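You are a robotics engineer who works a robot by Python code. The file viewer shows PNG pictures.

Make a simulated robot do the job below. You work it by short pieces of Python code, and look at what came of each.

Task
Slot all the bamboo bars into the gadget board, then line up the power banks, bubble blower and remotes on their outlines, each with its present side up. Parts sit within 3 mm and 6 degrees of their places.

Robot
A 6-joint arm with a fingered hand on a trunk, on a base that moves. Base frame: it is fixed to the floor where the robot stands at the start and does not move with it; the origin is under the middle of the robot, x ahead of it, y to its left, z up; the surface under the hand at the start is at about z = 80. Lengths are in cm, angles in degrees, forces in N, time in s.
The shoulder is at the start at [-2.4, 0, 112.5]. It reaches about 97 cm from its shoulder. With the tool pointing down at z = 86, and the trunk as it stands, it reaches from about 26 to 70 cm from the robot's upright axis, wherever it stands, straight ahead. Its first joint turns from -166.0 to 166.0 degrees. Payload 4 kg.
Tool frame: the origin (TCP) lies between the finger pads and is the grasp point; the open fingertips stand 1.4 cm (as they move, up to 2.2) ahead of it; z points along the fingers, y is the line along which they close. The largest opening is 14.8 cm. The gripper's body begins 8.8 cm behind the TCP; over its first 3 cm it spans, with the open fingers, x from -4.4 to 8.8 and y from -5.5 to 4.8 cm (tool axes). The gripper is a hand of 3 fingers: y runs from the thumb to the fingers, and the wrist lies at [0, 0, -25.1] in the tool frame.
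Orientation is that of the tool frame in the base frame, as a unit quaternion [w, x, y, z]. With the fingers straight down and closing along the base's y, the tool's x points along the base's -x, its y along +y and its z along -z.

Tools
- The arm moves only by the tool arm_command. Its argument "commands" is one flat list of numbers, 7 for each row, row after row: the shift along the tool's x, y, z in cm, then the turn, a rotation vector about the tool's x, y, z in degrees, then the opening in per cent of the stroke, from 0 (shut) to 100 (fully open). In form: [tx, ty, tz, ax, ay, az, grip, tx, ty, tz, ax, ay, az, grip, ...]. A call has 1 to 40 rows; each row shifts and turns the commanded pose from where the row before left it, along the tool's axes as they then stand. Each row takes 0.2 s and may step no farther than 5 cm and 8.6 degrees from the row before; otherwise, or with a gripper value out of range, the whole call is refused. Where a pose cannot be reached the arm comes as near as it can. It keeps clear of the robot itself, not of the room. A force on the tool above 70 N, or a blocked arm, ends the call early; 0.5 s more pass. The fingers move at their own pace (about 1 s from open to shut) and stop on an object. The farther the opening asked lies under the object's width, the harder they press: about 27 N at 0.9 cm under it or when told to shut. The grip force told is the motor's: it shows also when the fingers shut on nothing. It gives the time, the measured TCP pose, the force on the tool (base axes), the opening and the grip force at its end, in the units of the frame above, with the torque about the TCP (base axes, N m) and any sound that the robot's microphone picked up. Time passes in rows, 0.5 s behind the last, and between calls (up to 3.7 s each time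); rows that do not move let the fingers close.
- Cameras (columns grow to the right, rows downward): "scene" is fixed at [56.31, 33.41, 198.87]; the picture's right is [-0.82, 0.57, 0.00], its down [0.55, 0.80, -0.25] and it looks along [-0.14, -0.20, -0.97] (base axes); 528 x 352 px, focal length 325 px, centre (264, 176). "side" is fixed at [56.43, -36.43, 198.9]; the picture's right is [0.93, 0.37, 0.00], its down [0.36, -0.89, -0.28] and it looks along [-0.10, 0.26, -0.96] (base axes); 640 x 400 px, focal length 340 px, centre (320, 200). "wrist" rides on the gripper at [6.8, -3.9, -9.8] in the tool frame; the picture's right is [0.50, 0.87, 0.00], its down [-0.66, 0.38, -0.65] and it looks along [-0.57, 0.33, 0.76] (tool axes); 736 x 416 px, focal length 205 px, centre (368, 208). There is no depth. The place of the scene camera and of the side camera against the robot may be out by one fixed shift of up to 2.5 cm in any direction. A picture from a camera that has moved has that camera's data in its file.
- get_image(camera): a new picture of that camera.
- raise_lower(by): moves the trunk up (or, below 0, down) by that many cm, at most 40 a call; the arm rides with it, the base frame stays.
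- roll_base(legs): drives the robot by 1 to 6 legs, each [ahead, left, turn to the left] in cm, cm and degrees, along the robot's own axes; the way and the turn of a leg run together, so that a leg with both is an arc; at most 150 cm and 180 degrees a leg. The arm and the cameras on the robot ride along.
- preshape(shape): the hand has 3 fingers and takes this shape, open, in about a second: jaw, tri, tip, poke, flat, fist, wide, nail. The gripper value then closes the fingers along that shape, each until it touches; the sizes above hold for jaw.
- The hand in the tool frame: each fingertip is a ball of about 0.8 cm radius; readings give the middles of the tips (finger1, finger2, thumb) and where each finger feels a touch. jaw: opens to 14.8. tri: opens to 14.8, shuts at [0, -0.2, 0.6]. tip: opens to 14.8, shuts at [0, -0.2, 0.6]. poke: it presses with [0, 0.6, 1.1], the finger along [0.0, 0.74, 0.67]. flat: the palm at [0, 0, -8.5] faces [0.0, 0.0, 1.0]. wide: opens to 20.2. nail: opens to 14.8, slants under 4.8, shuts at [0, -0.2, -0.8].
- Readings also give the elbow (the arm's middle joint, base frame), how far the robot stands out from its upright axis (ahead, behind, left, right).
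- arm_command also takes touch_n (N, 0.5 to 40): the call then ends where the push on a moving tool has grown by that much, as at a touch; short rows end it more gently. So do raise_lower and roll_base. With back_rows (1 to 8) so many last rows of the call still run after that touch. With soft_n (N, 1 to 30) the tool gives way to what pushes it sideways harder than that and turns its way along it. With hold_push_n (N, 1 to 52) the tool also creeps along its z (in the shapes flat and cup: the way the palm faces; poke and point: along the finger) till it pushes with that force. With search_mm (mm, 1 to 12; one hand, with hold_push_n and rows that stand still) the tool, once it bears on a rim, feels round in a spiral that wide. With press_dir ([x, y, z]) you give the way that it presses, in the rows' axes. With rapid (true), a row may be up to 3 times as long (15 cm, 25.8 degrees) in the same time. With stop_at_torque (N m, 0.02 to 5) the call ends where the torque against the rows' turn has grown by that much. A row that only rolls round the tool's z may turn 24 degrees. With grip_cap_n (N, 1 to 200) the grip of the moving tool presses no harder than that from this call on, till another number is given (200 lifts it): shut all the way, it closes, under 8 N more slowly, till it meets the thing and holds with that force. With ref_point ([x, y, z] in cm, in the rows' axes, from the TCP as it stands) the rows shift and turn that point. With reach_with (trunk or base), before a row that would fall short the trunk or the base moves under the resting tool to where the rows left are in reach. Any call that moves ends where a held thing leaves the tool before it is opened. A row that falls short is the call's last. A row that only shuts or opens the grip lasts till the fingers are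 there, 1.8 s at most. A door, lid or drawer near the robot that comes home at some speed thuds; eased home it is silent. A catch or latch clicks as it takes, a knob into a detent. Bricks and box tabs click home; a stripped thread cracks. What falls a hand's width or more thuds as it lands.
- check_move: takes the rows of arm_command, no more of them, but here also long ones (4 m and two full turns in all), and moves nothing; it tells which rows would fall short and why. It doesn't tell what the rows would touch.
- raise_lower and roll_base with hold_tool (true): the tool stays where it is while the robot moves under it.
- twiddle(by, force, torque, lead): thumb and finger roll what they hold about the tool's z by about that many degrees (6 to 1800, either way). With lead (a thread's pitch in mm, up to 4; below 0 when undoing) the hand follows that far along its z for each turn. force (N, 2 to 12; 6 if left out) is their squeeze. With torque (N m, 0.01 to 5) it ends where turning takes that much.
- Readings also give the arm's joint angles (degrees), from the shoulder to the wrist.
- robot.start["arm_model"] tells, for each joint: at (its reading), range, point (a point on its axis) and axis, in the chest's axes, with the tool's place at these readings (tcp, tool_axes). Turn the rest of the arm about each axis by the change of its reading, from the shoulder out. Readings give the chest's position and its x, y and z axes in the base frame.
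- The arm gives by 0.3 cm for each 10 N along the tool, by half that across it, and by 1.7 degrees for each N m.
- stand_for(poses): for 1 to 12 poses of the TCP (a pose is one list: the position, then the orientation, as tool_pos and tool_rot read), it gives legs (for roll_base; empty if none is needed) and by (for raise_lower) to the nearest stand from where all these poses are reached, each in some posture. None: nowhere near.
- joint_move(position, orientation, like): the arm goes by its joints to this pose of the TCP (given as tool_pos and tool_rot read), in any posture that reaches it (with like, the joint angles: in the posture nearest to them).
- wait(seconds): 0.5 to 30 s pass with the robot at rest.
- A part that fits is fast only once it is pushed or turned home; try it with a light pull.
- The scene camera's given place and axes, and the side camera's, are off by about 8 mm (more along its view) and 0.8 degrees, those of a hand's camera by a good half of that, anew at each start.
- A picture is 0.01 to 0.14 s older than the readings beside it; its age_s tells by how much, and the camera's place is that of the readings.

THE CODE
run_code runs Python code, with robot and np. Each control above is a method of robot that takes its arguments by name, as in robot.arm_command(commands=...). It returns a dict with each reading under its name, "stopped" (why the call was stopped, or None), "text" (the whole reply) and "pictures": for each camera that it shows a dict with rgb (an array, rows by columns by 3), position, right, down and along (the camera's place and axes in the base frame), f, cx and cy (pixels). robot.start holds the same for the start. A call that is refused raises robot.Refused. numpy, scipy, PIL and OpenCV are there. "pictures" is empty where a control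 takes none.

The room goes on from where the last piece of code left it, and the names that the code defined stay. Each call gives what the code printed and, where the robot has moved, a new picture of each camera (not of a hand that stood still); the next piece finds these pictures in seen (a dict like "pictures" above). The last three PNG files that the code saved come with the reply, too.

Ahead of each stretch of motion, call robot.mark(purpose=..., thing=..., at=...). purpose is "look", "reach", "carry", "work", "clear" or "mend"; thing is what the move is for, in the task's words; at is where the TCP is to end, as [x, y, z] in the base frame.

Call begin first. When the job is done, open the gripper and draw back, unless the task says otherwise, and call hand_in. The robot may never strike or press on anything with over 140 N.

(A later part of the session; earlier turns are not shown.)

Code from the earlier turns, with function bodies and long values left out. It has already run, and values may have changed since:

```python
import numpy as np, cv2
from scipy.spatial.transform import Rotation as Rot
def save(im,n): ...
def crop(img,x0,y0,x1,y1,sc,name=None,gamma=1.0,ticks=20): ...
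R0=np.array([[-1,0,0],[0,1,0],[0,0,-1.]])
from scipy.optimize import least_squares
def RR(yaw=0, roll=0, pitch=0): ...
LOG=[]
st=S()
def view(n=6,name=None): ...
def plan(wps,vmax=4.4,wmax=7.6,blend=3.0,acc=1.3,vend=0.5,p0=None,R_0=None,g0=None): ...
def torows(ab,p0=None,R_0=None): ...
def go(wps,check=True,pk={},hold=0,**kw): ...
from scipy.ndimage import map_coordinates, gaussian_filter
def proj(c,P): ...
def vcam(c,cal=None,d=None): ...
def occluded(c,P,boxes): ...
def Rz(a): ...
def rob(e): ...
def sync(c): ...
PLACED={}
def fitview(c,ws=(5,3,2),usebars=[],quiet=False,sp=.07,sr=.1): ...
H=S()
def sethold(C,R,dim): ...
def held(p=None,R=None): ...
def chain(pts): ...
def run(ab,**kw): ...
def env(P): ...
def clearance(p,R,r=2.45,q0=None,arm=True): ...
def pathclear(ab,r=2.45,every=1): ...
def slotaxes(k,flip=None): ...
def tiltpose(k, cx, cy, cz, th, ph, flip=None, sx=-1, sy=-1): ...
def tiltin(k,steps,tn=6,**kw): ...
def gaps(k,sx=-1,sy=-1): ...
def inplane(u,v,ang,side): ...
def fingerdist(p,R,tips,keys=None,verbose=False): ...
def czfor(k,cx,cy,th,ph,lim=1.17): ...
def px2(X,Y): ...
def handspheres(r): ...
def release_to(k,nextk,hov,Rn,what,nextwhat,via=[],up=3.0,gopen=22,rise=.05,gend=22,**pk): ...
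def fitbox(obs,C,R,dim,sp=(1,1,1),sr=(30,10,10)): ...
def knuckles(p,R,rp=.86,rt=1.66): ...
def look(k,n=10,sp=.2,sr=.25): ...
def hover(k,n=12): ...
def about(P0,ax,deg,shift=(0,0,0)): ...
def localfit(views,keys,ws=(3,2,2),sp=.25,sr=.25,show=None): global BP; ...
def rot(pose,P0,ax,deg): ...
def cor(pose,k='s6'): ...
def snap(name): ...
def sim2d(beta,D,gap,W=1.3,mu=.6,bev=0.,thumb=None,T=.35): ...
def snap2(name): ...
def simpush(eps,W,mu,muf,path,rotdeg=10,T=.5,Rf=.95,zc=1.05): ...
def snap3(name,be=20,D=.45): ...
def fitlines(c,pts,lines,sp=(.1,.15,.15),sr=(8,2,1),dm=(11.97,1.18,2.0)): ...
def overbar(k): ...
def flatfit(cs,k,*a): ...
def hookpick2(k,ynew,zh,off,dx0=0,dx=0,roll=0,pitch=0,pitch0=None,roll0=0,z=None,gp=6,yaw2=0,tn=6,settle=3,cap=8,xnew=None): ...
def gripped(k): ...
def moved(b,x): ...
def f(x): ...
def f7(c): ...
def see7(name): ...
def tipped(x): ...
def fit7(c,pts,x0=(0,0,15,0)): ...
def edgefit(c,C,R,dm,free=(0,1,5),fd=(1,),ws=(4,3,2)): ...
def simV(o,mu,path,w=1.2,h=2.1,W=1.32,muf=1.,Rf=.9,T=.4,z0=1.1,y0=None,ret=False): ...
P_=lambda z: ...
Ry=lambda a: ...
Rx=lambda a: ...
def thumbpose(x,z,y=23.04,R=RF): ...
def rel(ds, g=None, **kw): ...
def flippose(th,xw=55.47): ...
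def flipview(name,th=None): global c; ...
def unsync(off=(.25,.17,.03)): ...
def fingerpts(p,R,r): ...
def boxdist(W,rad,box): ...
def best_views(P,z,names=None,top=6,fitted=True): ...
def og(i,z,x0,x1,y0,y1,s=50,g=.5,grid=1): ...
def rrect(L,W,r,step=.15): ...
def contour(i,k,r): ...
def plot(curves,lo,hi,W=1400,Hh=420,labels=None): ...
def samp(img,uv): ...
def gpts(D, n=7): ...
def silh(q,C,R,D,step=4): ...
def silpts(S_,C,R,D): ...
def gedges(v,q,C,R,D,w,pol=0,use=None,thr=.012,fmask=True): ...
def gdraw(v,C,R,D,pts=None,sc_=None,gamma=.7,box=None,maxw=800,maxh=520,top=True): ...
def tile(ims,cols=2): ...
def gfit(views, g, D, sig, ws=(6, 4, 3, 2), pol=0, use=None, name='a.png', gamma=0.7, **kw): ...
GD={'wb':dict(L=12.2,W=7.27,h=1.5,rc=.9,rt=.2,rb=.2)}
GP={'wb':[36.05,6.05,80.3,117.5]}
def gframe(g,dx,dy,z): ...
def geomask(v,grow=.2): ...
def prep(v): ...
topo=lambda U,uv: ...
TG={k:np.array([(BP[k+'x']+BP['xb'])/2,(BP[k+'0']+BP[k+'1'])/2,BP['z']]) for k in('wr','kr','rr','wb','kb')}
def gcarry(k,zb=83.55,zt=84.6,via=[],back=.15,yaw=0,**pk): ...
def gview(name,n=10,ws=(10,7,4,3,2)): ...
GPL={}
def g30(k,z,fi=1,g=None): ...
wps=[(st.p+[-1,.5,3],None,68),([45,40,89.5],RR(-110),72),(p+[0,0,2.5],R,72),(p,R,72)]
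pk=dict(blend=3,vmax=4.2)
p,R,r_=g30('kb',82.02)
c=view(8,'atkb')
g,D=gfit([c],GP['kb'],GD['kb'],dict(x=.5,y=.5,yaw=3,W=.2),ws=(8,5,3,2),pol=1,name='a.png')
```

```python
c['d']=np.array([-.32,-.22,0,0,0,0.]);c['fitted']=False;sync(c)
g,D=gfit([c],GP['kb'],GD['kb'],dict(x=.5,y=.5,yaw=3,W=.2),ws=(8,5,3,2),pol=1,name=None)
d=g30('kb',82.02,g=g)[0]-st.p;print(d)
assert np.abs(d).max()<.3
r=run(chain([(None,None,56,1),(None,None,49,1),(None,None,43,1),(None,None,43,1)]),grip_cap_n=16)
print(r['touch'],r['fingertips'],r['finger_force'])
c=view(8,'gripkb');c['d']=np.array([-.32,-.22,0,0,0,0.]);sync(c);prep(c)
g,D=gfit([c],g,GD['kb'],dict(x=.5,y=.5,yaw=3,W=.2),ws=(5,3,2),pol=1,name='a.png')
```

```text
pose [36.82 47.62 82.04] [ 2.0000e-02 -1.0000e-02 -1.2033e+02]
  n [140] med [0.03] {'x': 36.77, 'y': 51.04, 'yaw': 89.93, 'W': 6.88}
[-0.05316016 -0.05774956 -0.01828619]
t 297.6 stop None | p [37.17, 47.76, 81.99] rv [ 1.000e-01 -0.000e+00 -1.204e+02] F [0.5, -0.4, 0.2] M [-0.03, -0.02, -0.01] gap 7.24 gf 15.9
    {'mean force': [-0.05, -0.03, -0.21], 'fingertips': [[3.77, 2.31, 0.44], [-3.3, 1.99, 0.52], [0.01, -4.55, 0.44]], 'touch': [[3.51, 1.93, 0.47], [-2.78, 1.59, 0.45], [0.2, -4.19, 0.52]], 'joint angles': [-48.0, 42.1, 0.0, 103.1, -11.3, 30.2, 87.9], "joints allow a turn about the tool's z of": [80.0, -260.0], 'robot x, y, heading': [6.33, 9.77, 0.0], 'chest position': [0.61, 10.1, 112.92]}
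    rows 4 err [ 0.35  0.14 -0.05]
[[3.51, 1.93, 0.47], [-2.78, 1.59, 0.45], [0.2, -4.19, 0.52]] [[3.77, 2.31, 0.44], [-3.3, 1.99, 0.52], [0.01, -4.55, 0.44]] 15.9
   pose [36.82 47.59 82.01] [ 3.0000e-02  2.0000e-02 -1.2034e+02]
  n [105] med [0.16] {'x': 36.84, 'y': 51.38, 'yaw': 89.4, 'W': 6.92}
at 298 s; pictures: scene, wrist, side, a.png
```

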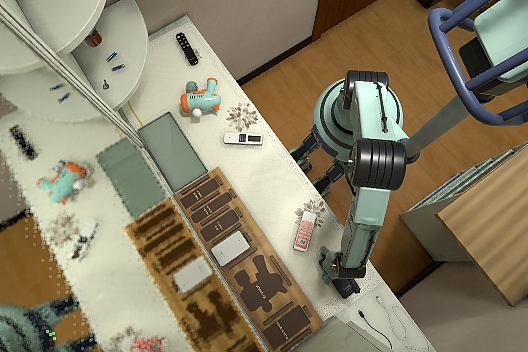

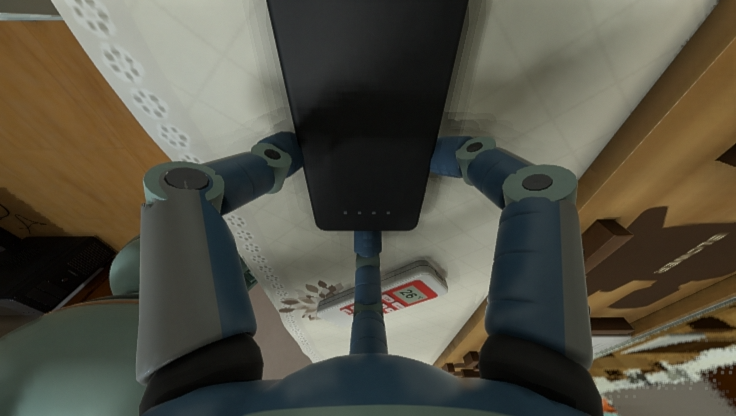

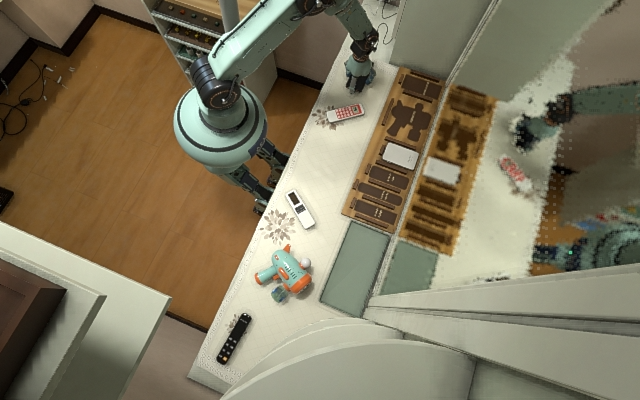

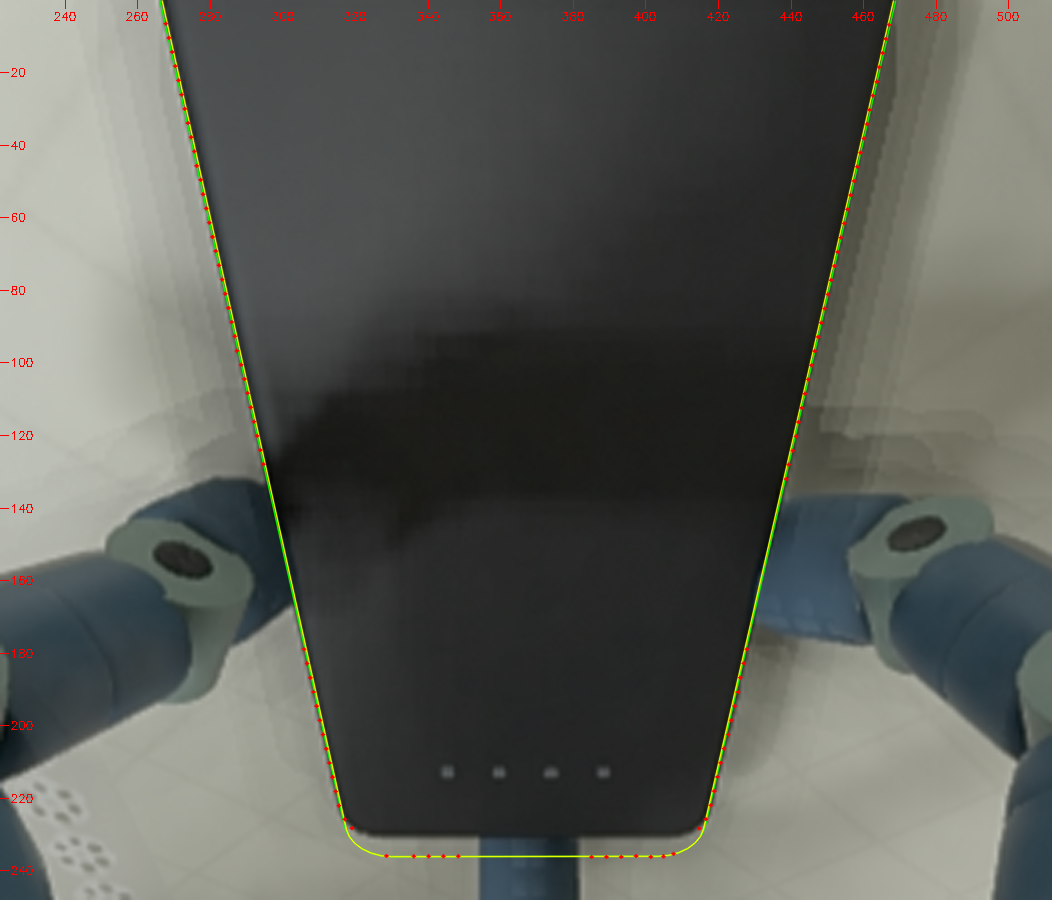

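```python
g,D=gfit([c],[36.84,51.8,80.3,89.5],GD['kb'],dict(x=.5,y=.5,yaw=3,W=.2),ws=(3,2),pol=1,name=None)
sethold(np.array(g[:3]),Rz(g[3]),[15.2,6.88,1.4]);print(H.t)
c0=c
robot.mark(purpose='carry',thing='black power bank',at=[57.4,55.4,84.7])
r=rel([[0,0,.3],[0,0,.9],[0,0,1.7],[0,0,2.5]])
print(r['touch'],r['contact_force'],r['finger_force'])
c=view(8,'liftkb');c['d']=np.array([-.32,-.22,0,0,0,0.]);sync(c);prep(c)
C,R,dim=held();save(np.hstack([gdraw(c0,np.array(g[:3]),Rz(g[3]),GD['kb'],box=(230,0,510,270),maxw=760,maxh=760,gamma=.5),gdraw(c,C,R,GD['kb'],box=(230,0,510,270),maxw=760,maxh=760,gamma=.5)]),'a.png')
```

```text
n [113] med [0.05] {'x': 36.85, 'y': 51.9, 'yaw': 89.41, 'W': 6.92}
[ 3.73798732 -2.15596765  1.71226951]
t 299.1 stop None | p [36.96, 47.84, 84.6] rv [ 3.000e-01 -1.000e-01 -1.203e+02] F [0.4, -0.5, -3.1] M [-0.12, 0.02, -0.02] gap 7.26 gf 15.9
    {'fingertips': [[3.88, 2.09, 0.54], [-3.18, 2.0, 0.45], [-0.03, -4.72, 0.57]], 'touch': [[3.68, 1.68, 0.58], [-2.7, 1.61, 0.53], [0.35, -4.24, 0.62]], 'joint angles': [-48.4, 38.9, 0.0, 103.8, -11.0, 32.4, 87.8], "joints allow a turn about the tool's z of": [80.0, -260.0], 'robot x, y, heading': [6.33, 9.77, 0.0], 'chest position': [0.62, 10.12, 112.92]}
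    rows 4 err [0.14 0.25 0.09]
[[3.68, 1.68, 0.58], [-2.7, 1.61, 0.53], [0.35, -4.24, 0.62]] [0.4, -0.5, -3.1] 15.9
   pose [36.65 47.62 84.59] [ 2.1000e-01 -1.0000e-01 -1.2021e+02]
at 299 s; pictures: scene, wrist, side, a.png
```

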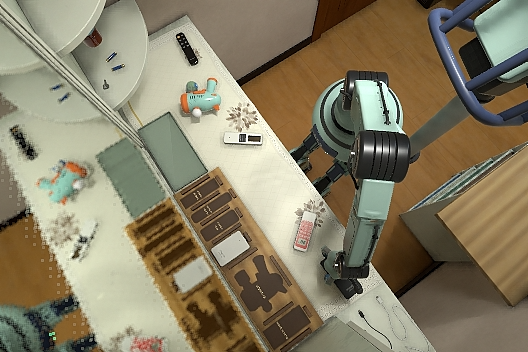

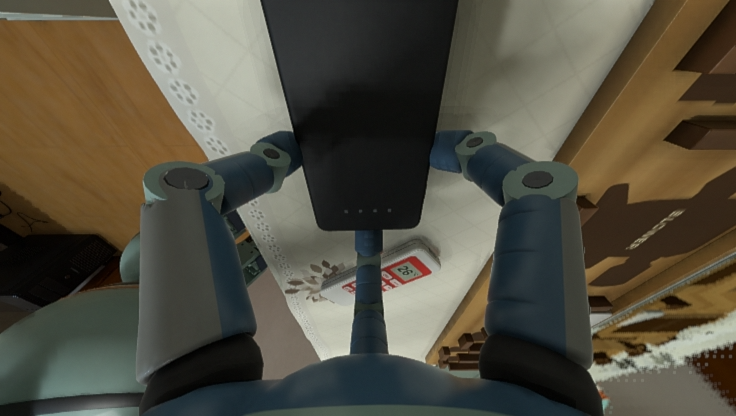

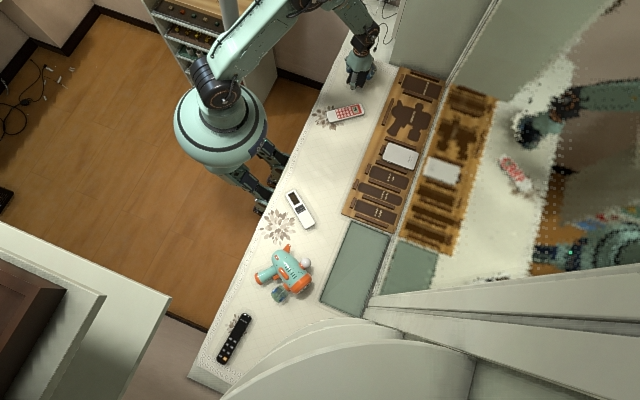

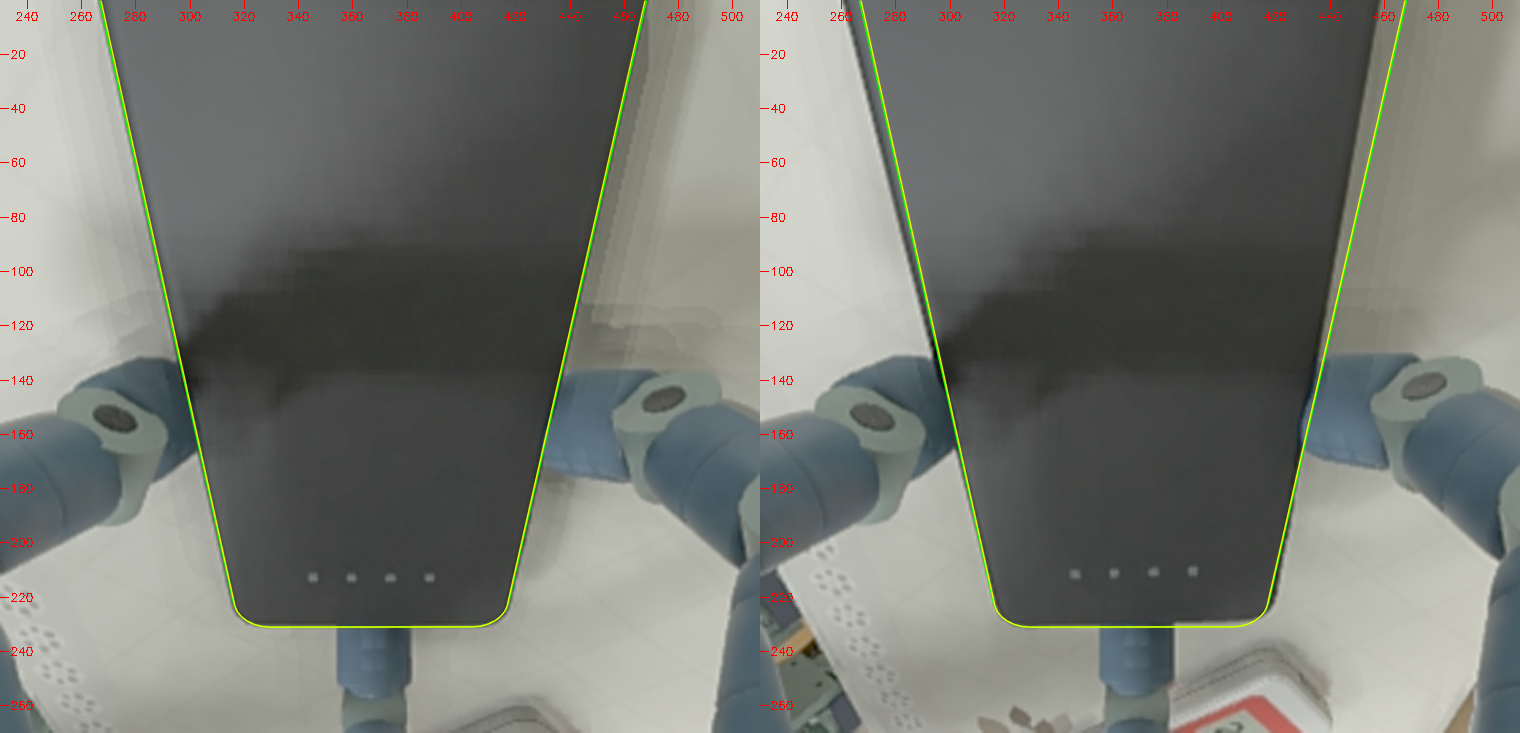

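```python
def gfit6(views,C,R,D,sig,ws=(6,4,3,2),pol=0,use=None,name='a.png',gamma=.6,box=None,**kw):
    # sig: x,y,z (base), rx,ry,rz (deg, base axes), and sizes
    keys=list(sig);base=dict(D,x=C[0],y=C[1],z=C[2],rx=0,ry=0,rz=0);x0=np.array([base[k] for k in keys],float);x=x0.copy();sg=np.array([sig[k] for k in keys])
    def un(x): d=dict(base,**dict(zip(keys,x)));return np.array([d['x'],d['y'],d['z']]),Rot.from_rotvec([d['rx'],d['ry'],d['rz']],degrees=True).as_matrix()@R,d
    qs=[vcam(v) for v in views]
    for w in ws:
        obs=[gedges(v,q,*un(x),w,pol,use,**kw) for v,q in zip(views,qs)]
        def res(x): return [np.sum((proj(q,silpts(S_,*un(x))[0])-m)*S_[:,3:5],1) for q,(S_,m) in zip(qs,obs)]
        x=least_squares(lambda x:np.r_[rob(np.concatenate(res(x))/.6),(x-x0)/sg],x,x_scale=np.minimum(sg,.1)).x
    C,R,d=un(x);print('  n',[len(e) for e in res(x)],'med',[round(float(np.median(np.abs(e))),2) for e in res(x) if len(e)],{k:round(float(d[k]),2) for k in keys},'ypr',Rot.from_matrix(R).as_euler('ZYX',degrees=True).round(2))
    if name: save(tile([gdraw(v,C,R,d,m,gamma=gamma,box=box,maxw=800 if len(views)>1 else 1400,maxh=480 if len(views)>2 else 900) for v,(S_,m) in zip(views,obs)],2 if len(views)>1 else 1),name)
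    return C,R,{k:d[k] for k in D}
GD['kb']['W']=6.9
C,R,dim=held()
C,R,_=gfit6([c],C,R,GD['kb'],dict(x=.5,y=.5,z=.3,rx=3,ry=1,rz=3),ws=(10,6,3,2),pol=1)
sethold(C,R,dim);print(H.t)
def itemclear(ab,D):
    U=gpts(D)[::3];w={}
    for i,(p,Rt,g) in enumerate(ab):
        C,R,_=held(p,Rt);Pw=C+U@R.T
        for k,v in env(Pw).items():
            if v.min()<4 and (k not in w or v.min()<w[k][0]): w[k]=(round(float(v.min()),1),i)
        m=Pw[:,0]>50
        if m.any() and ('z' not in w or Pw[m,2].min()<w['z'][0]): w['z']=(round(float(Pw[m,2].min()),2),i)
    return w
Rt=Rz(0-Rot.from_matrix(R).as_euler('ZYX',degrees=True)[0])@RR(Rot.from_matrix(st.R@R0.T).as_euler('ZYX',degrees=True)[0])
pt=np.r_[TG['kb'][:2]-[.3,.25],83.75]-Rt@H.t;print(pt,Rot.from_matrix(Rt@R0.T).as_euler('ZYX',degrees=True))
wps=[(st.p+[.8,.1,1.4],None,None),([45,50.5,86.5],RR(-168),None),([pt[0]-3.5,pt[1]-.8,86.4],Rt,None),(pt,Rt,None)]
pk=dict(blend=2.5,vmax=3.4,wmax=6.2,acc=.8)
ab=plan(wps,**pk);print(len(ab),pathclear(ab),itemclear(ab,GD['kb']));print(robot.check_move(commands=torows(ab))['text'][:300])
```

```text
n [111] med [1.71] {'x': 36.53, 'y': 52.16, 'z': 82.78, 'rx': -2.03, 'ry': 0.2, 'rz': 2.0} ypr [9.154e+01 2.030e+00 4.000e-02]
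[ 3.85966871 -2.39393898  1.80604591]
[56.8416112  55.17109236 85.55604591] [148.24804862   0.           0.        ]
20 {'cabinet': (1.1, 'hand', 19), 'mirror': (4.3, 'hand', 19)} {'cabinet': (1.3, 6), 'z': (83.48, 19), 'mirror': (1.4, 19)}
every row is in reach
fingertips at the last pose, as now bent (base frame): [[59.6, 51.4, 85.0], [53.6, 55.4, 85.1], [59.8, 59.3, 85.0]]
at 299 s; pictures: scene, wrist, side, a.png
```

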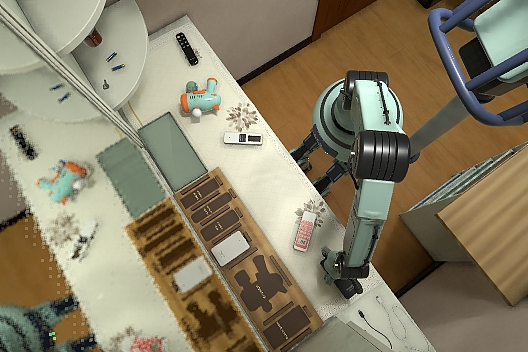

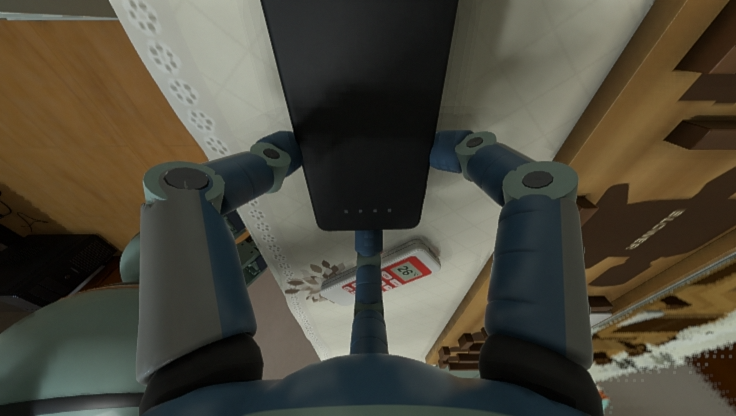

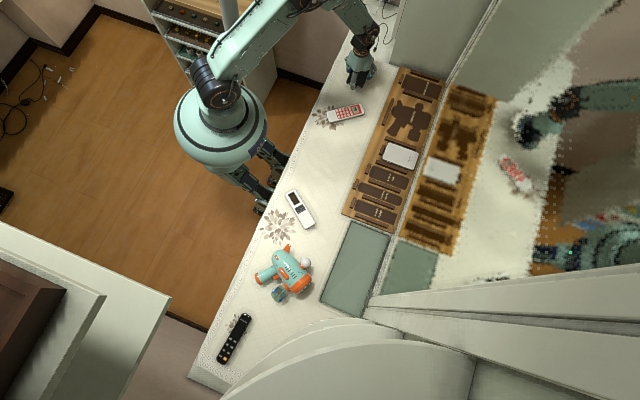

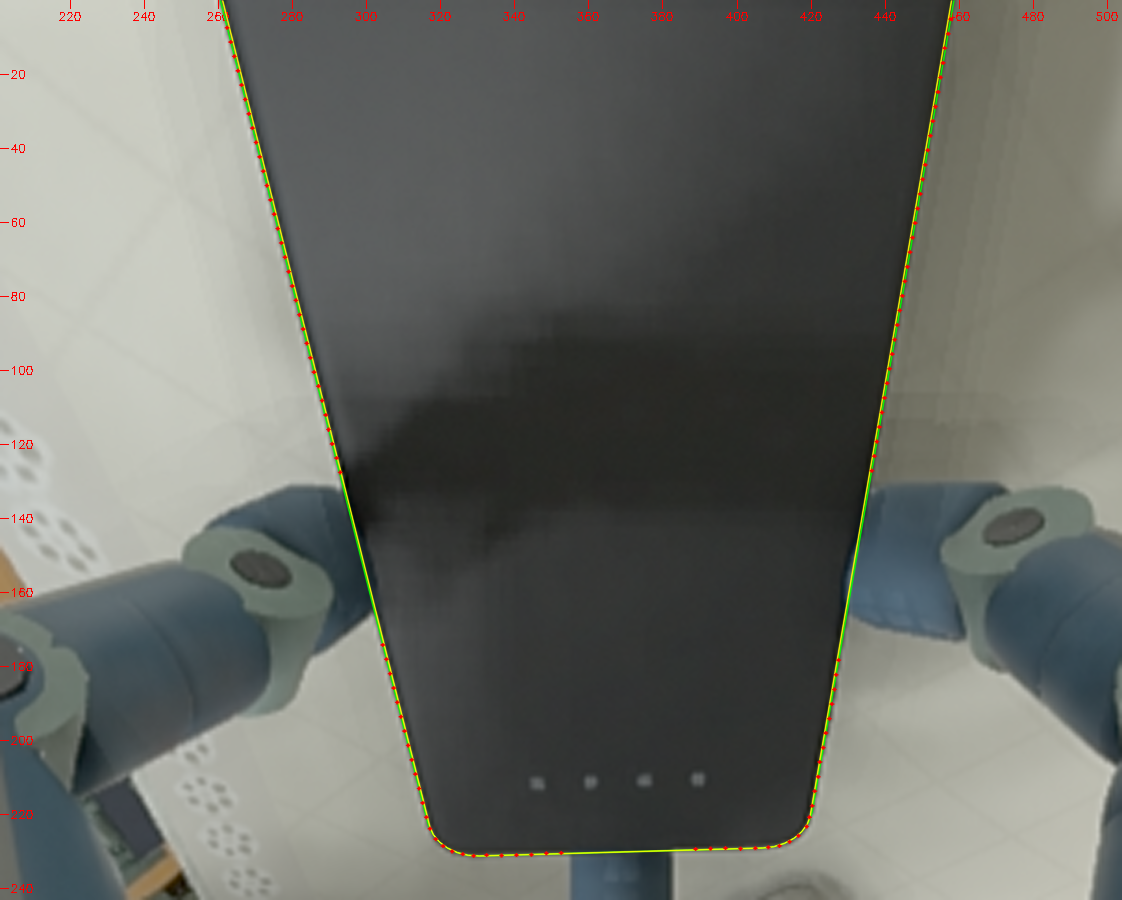

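```python
wps=[(st.p+[.8,0,1.4],None,None),([45,49.6,86.6],RR(-168),None),([pt[0]-3.5,pt[1]-.8,86.5],Rt,None),(pt,Rt,None)]
ab=plan(wps,**pk);print(len(ab),pathclear(ab),itemclear(ab,GD['kb']))
go(wps,pk=pk,hold=1)
print(st.r['touch'])
c=gview('hovkb');C,R,dim=held()
C,R,_=gfit6([c],C,R,GD['kb'],dict(x=.5,y=.5,z=.2,rx=1,ry=3,rz=3),ws=(8,5,3,2),pol=1,gamma=.45);print(C-TG['kb'],st.R.T@(C-st.p))
save(crop(c['rgb'],0,0,736,416,2,gamma=.5),'b.png')
```

```text
20 {'cabinet': (1.1, 'hand', 19), 'mirror': (4.3, 'hand', 19)} {'cabinet': (1.9, 6), 'z': (83.48, 19), 'mirror': (1.4, 19)}
t 303.5 stop None | p [57.24, 55.24, 85.52] rv [ -0.2  -0.3 148.4] F [-0.2, -0.5, -1.9] M [0.0, 0.09, 0.01] gap 7.25 gf 16.1
    {'fingertips': [[3.9, 2.17, 0.47], [-3.3, 1.81, 0.49], [-0.03, -4.72, 0.57]], 'touch': [[3.6, 1.7, 0.5], [-2.67, 1.47, 0.6], [0.23, -4.29, 0.59]], 'joint angles': [-40.1, 66.0, 0.0, 41.2, -5.1, 66.8, 163.3], "joints allow a turn about the tool's z of": [0.0, -330.0], 'robot x, y, heading': [6.33, 9.77, 0.0], 'chest position': [0.63, 10.12, 112.92]}
    rows 21 err [ 0.4   0.07 -0.04] [ 0.19 -0.17  0.18]
[[3.6, 1.7, 0.5], [-2.67, 1.47, 0.6], [0.23, -4.29, 0.59]]
   view n 0 med None d [0. 0. 0. 0. 0. 0.]
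   pose [57.25 55.28 85.48] [-9.0000e-02 -4.2000e-01  1.4849e+02]
  n [112] med [0.94] {'x': 62.01, 'y': 55.19, 'z': 84.01, 'rx': 0.21, 'ry': -1.5, 'rz': -1.11} ypr [-0.85  0.39  0.73]
[ 0.32397906 -0.23698777  2.35483046] [ 4.106655   -2.40026867  1.48743776]
at 304 s; pictures: scene, wrist, side, a.png, b.png
```

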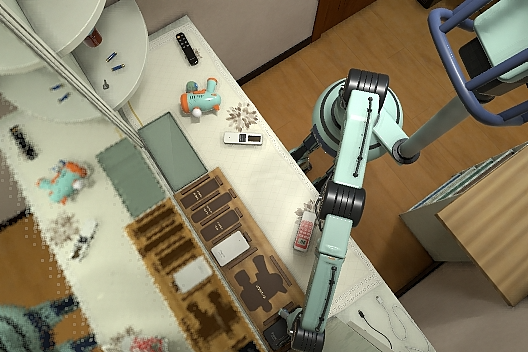

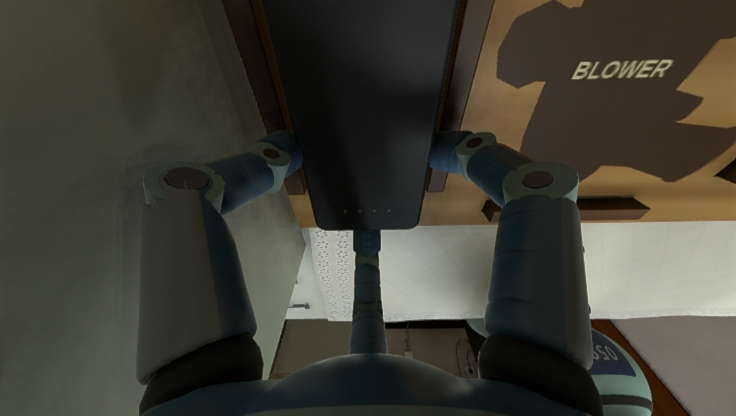

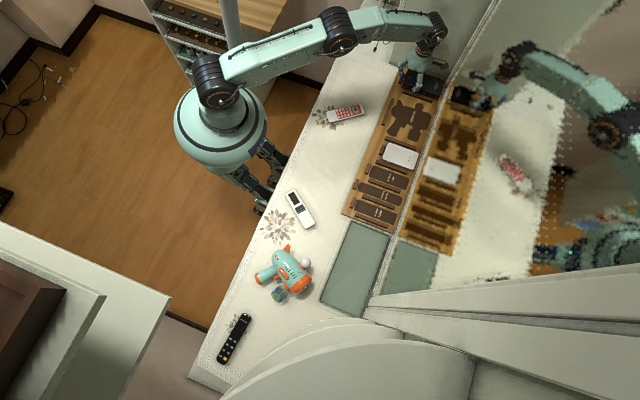

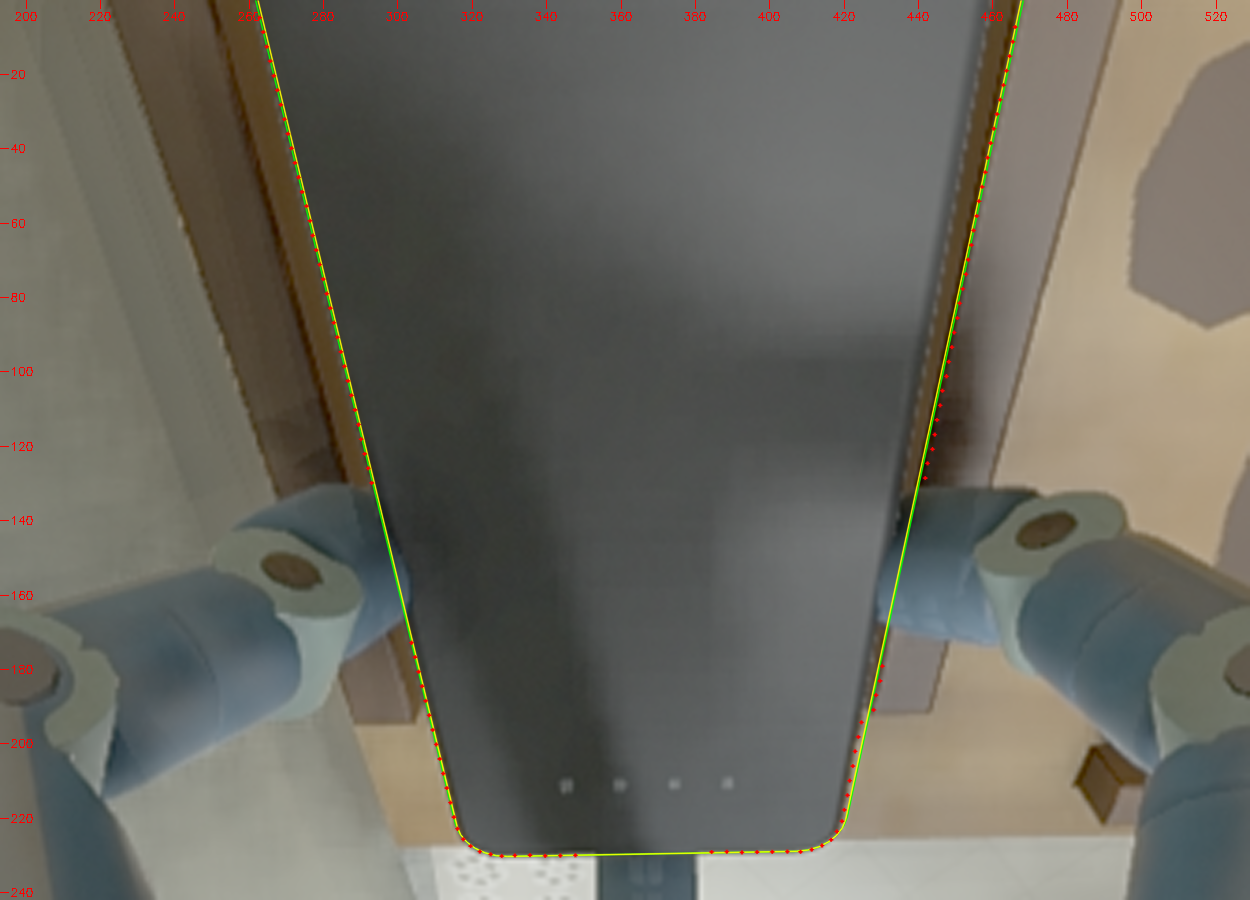

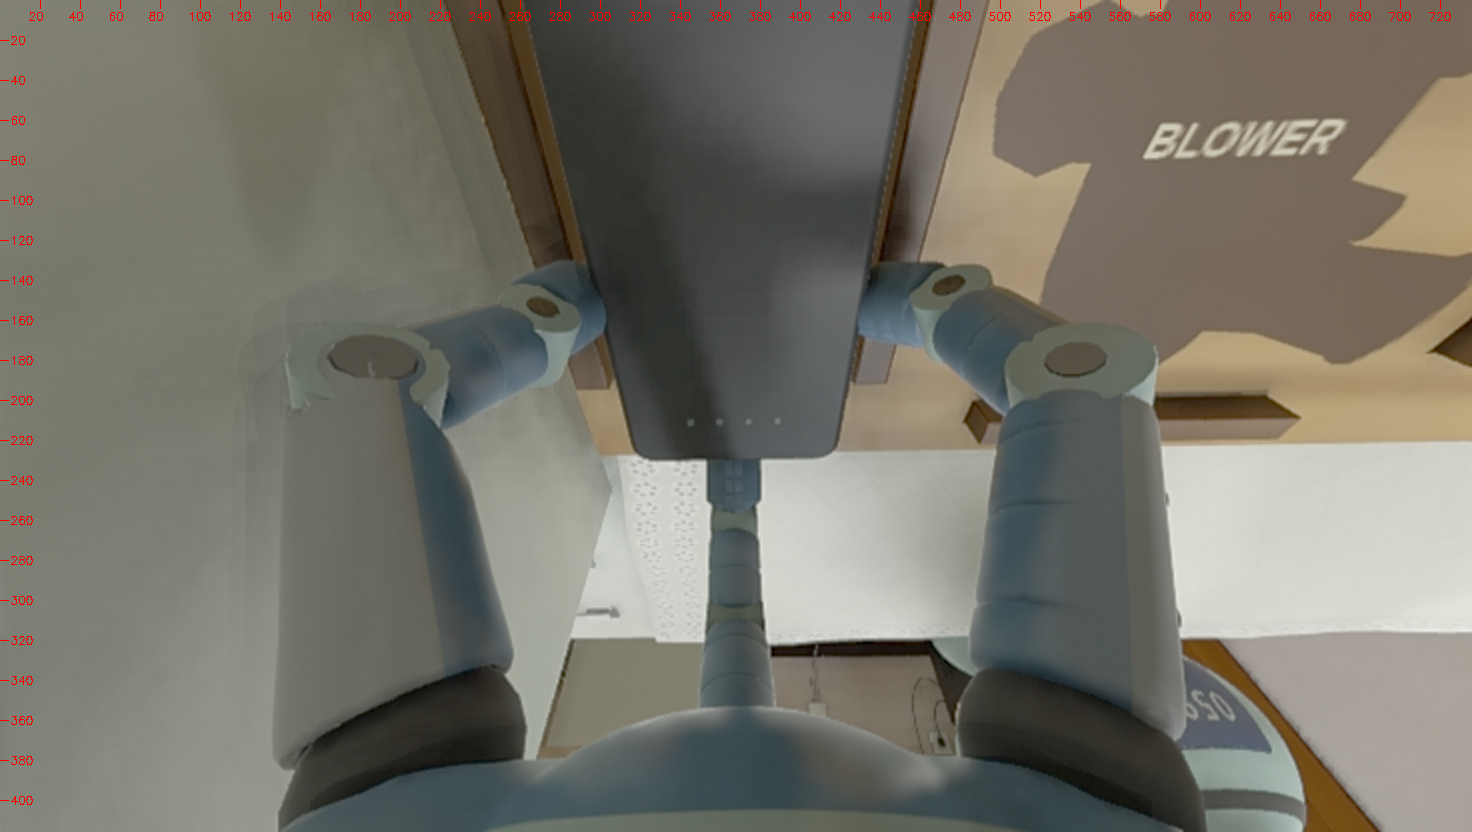

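```python
ids=[i for i,v in enumerate(LOG) if v.get('fitted')]
print(best_views([(54,31),(69.5,31),(69.5,48.5),(54,48.5)],81.65,top=10))
save(tile([og(i,81.65,52,71,29,50,26,g=.55) for i in (90,91,94,95,31,30,110,111,len(LOG)-1)],3),'a.png')
```

```text
[(26651, 91, 'int5', np.float64(0.18)), (23010, 90, 'overt5', np.float64(0.18)), (17657, 31, 'ins4', np.float64(0.22)), (13828, 30, 'overs4', np.float64(0.22)), (11385, 27, 'ins3', np.float64(0.18)), (10834, 22, 'overs2', np.float64(0.08)), (10610, 26, 'overs3', np.float64(0.18)), (2660, 73, 'liftL7', np.float64(0.0)), (2484, 71, 'L7fl', np.float64(0.0)), (2239, 48, 'liftL6', np.float64(0.0))]
at 304 s; pictures: a.png
```

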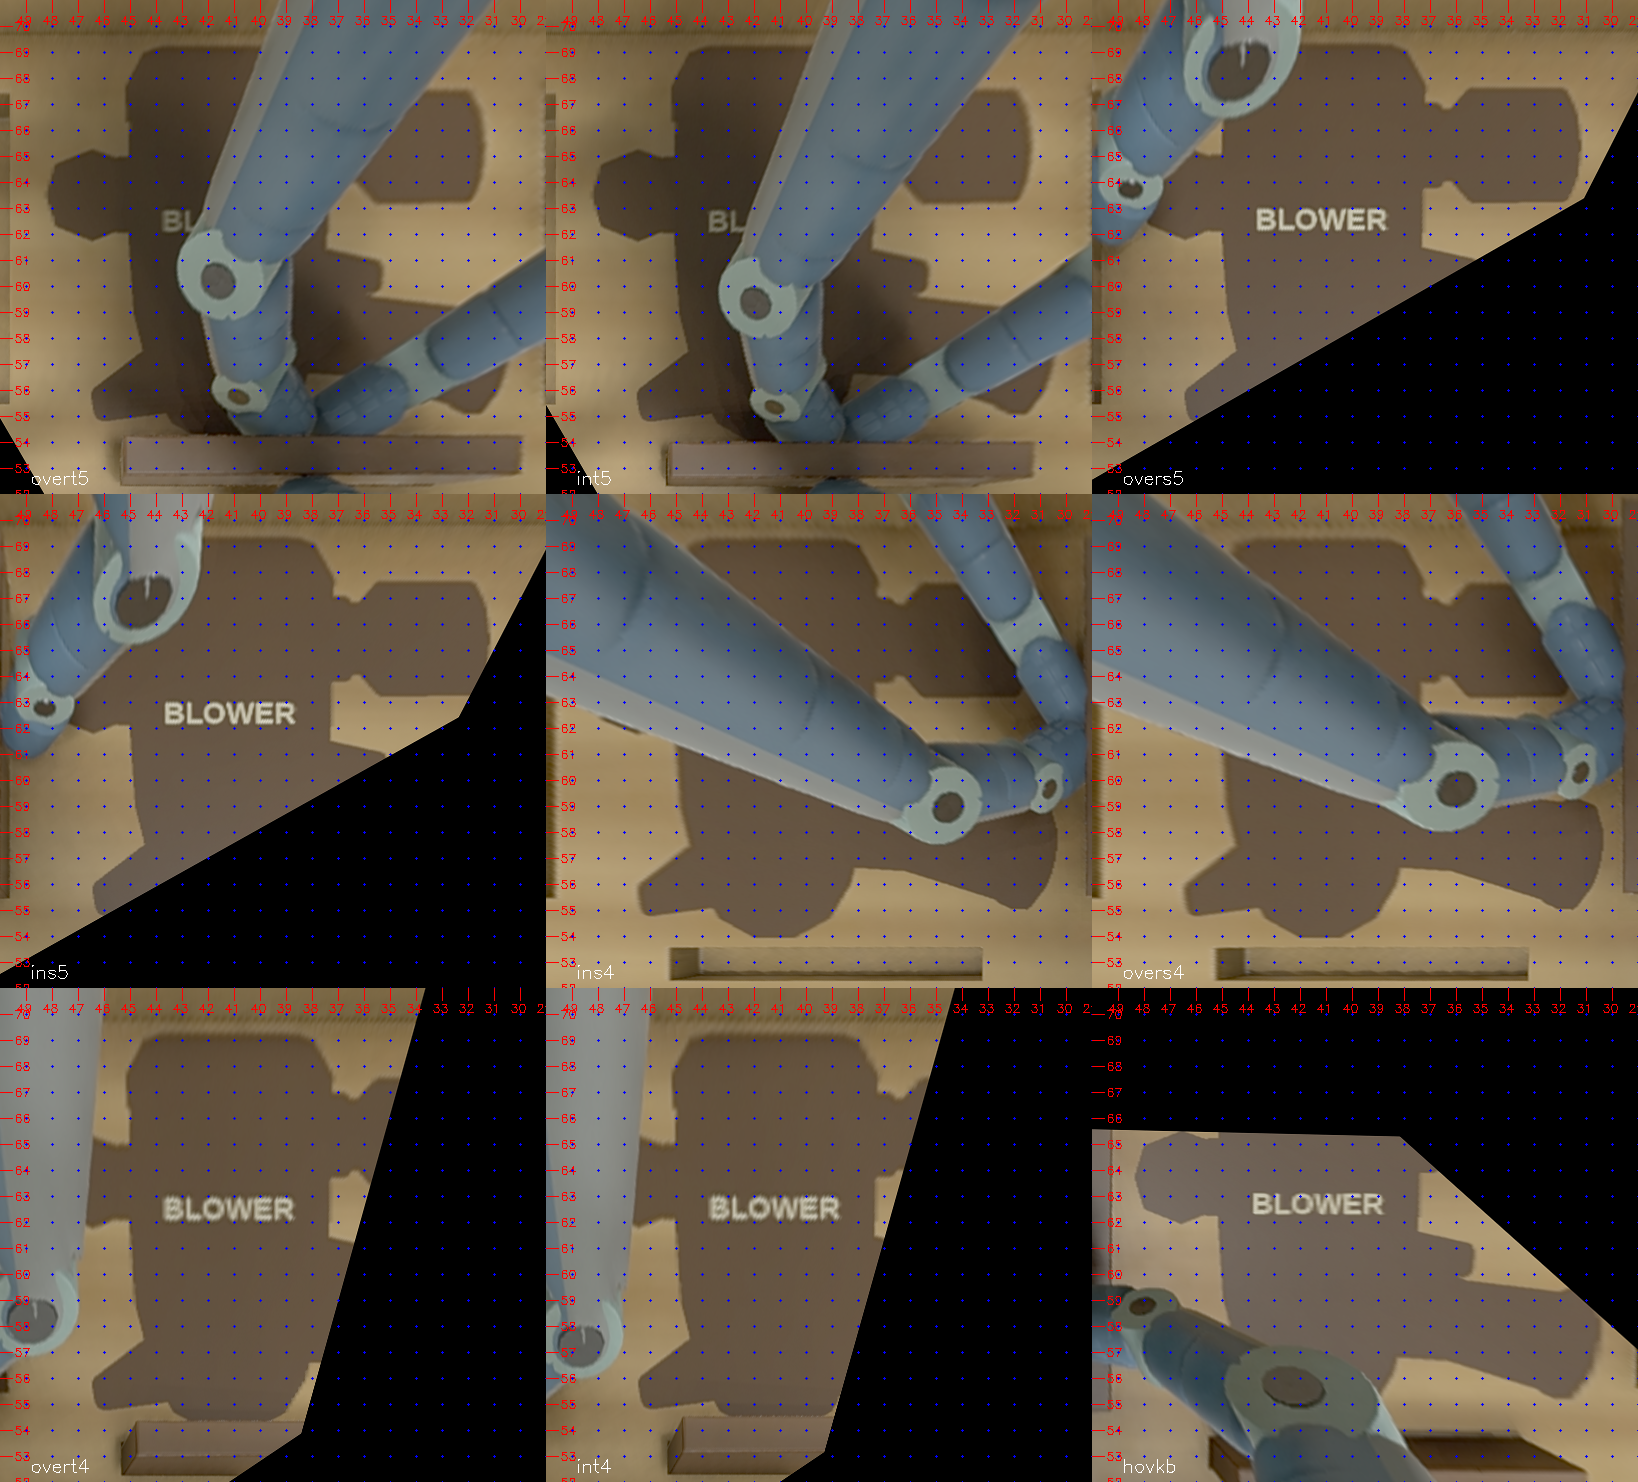

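```python
BO0=np.array([(69.3,44.0),(69.3,38.5),(68.9,37.9),(67.7,37.2),(67.0,37.2),(67.0,36.8),(66.75,36.4),(67.6,35.65),(67.6,32.0),(67.3,31.6),(65.4,31.2),(63.5,31.6),(63.25,32.0),(63.25,35.6),(64.0,36.4),(63.8,36.8),(63.8,37.3),(61.5,37.3),(61.0,35.3),(60.2,35.25),(59.7,35.7),(59.1,31.0),(58.6,30.5),(57.5,30.35),(56.0,30.7),(55.05,31.5),(56.5,36.0),(56.6,38.1),(55.3,38.8),(54.0,40.5),(54.0,42.3),(55.1,43.6),(54.8,46.1),(55.3,46.45),(55.9,46.4),(57.45,44.5),(59.5,44.9),(62.0,45.05),(62.0,46.0),(61.8,46.5),(62.4,47.85),(63.5,48.15),(64.6,47.85),(65.2,46.5),(65.0,46.0),(65.0,45.1),(66.2,45.0),(66.5,45.15),(68.0,45.1),(69.0,44.4)])
def polysamp(P,ds=.2):
    Q=[];N=[];A=.5*np.sum(P[:,0]*np.roll(P[:,1],-1)-np.roll(P[:,0],-1)*P[:,1])
    for a,b in zip(P,np.roll(P,-1,0)):
        L=np.linalg.norm(b-a);n=max(1,int(round(L/ds)));t=(b-a)/L
        for s_ in (np.arange(n)+.5)/n: Q.append(a+(b-a)*s_);N.append(np.array([t[1],-t[0]])*np.sign(A))
    return np.array(Q),np.array(N)
def planeedges(v,Q,N,w=.35,z=81.65,d=None,occ=None):
    q=vcam(v) if d is None else vcam(v,d=d)
    if 'lin' not in v: v['lin']=gaussian_filter(np.asarray(v['rgb'],float),(.5,.5,0))
    if 'fm' not in v: prep(v)
    ts=np.arange(-w,w+.001,.02);Pw=np.concatenate([Q[:,None]+ts[None,:,None]*N[:,None],np.full((len(Q),len(ts),1),z)],2);uv=proj(q,Pw)
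    I=samp(v['lin'],uv);G=gaussian_filter(np.gradient(I[...,0],axis=1),(0,1.5));j=G.argmax(1);i=np.arange(len(Q))
    ok=((uv>3)&(uv<[733,413])).all((1,2))&(((Pw-q['position'])@q['along'])>1).all(1)&(j>2)&(j<len(ts)-3)
    p=np.clip(uv,0,[735,415]).astype(int);ok&=~v['fm'][p[...,1],p[...,0]].any(1)
    lo=I[i,np.clip(j-8,0,None)];hi=I[i,np.clip(j+8,0,len(ts)-1)];ok&=(hi[:,0]>1.3*lo[:,0])&(hi[:,0]>hi[:,2]*1.3)&(lo[:,0]>lo[:,2]*1.1)
    oc=v.get('occ',[]) if occ is None else occ
    if len(oc): ok&=~occluded(q,Pw[:,0]+[0,0,.03],oc)&~occluded(q,Pw[:,-1]+[0,0,.03],oc)
    res=np.linalg.norm(uv[:,-1]-uv[:,0],axis=1)/(2*w)
    return np.where(ok,ts[j],np.nan),res
Q,N=polysamp(BO0)
use=[90,91,94,95,31,30,110,111,27,26,22]
T=np.array([planeedges(LOG[i],Q,N)[0] for i in use])
import warnings;warnings.simplefilter('ignore')
m=np.nanmedian(T,0);print(np.isnan(m).sum(),len(m),[ (i,int((~np.isnan(t)).sum()),round(float(np.nanmedian(np.abs(t-m))),3)) for i,t in zip(use,T)])
okm=~np.isnan(m);BQ=(Q+np.nan_to_num(m)[:,None]*N);BN=N;BOK=okm
def fitblow(v,sp=.3,sr=.2,ws=(.6,.4,.3),d0=None,occ=None):
    d=np.array([-.25,-.18,0,0,0,0.]) if d0 is None else d0;dp=d.copy()
    for w in ws:
        t,res=planeedges(v,BQ,BN,w,d=d,occ=occ);k=~np.isnan(t)&BOK;P3=np.c_[BQ[k],np.full(k.sum(),81.65)];N3=np.c_[BN[k],np.zeros(k.sum())];T3=np.cross([0,0,1.],N3);q=vcam(v,d=d)
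        m=proj(q,P3+N3*t[k][:,None]);tt=proj(q,P3+T3*.1)-proj(q,P3);tt/=np.linalg.norm(tt,axis=1)[:,None];n=np.c_[-tt[:,1],tt[:,0]]
        f=lambda d:np.r_[rob(np.sum((proj(vcam(v,d=d),P3)-m)*n,1)/.6),(d-dp)/np.array([sp]*3+[sr]*3)]
        d=least_squares(f,d,x_scale=.05).x
    e=np.sum((proj(vcam(v,d=d),P3)-m)*n,1);print('   blow n',len(e),'med',np.median(np.abs(e)).round(2),'d',d.round(2));v['d']=d;v['fitted']=True
fitblow(c);sync(c)
im=og(c,81.65,49,67,28,64,45,g=.5)
for p_,o in zip(BQ,BOK): cv2.circle(im,(int((64-p_[1])*45),int((67-p_[0])*45)),2,(0,255,0) if o else (255,0,0),-1)
save(im,'a.png')
im=crop(c['rgb'],200,0,680,260,3,gamma=.45);q=vcam(c)
for k,(Cb,Rb,db) in PLACED.items():
    if Cb[1]>38:
        U=np.array([[1,1,1],[1,-1,1],[-1,-1,1],[-1,1,1]])*np.array(db)/2;uv=(proj(q,Cb+U@Rb.T)-[200,0])*3
        cv2.polylines(im,[(uv*16-8).astype(np.int32)],True,(0,255,0),1,cv2.LINE_AA,4)
save(im,'b.png')
```

```text
0 388 [(90, 182, 0.01), (91, 195, 0.01), (94, 174, 0.03), (95, 162, 0.04), (31, 178, 0.01), (30, 176, 0.01), (110, 145, 0.02), (111, 117, 0.02), (27, 134, 0.0), (26, 134, 0.0), (22, 196, 0.0)]
   blow n 149 med 0.3 d [-0.21 -0.17 -0.05 -0.01 -0.03  0.07]
   pose [57.04 55.11 85.43] [-1.3000e-01 -4.2000e-01  1.4856e+02]
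at 304 s; pictures: a.png, b.png
```

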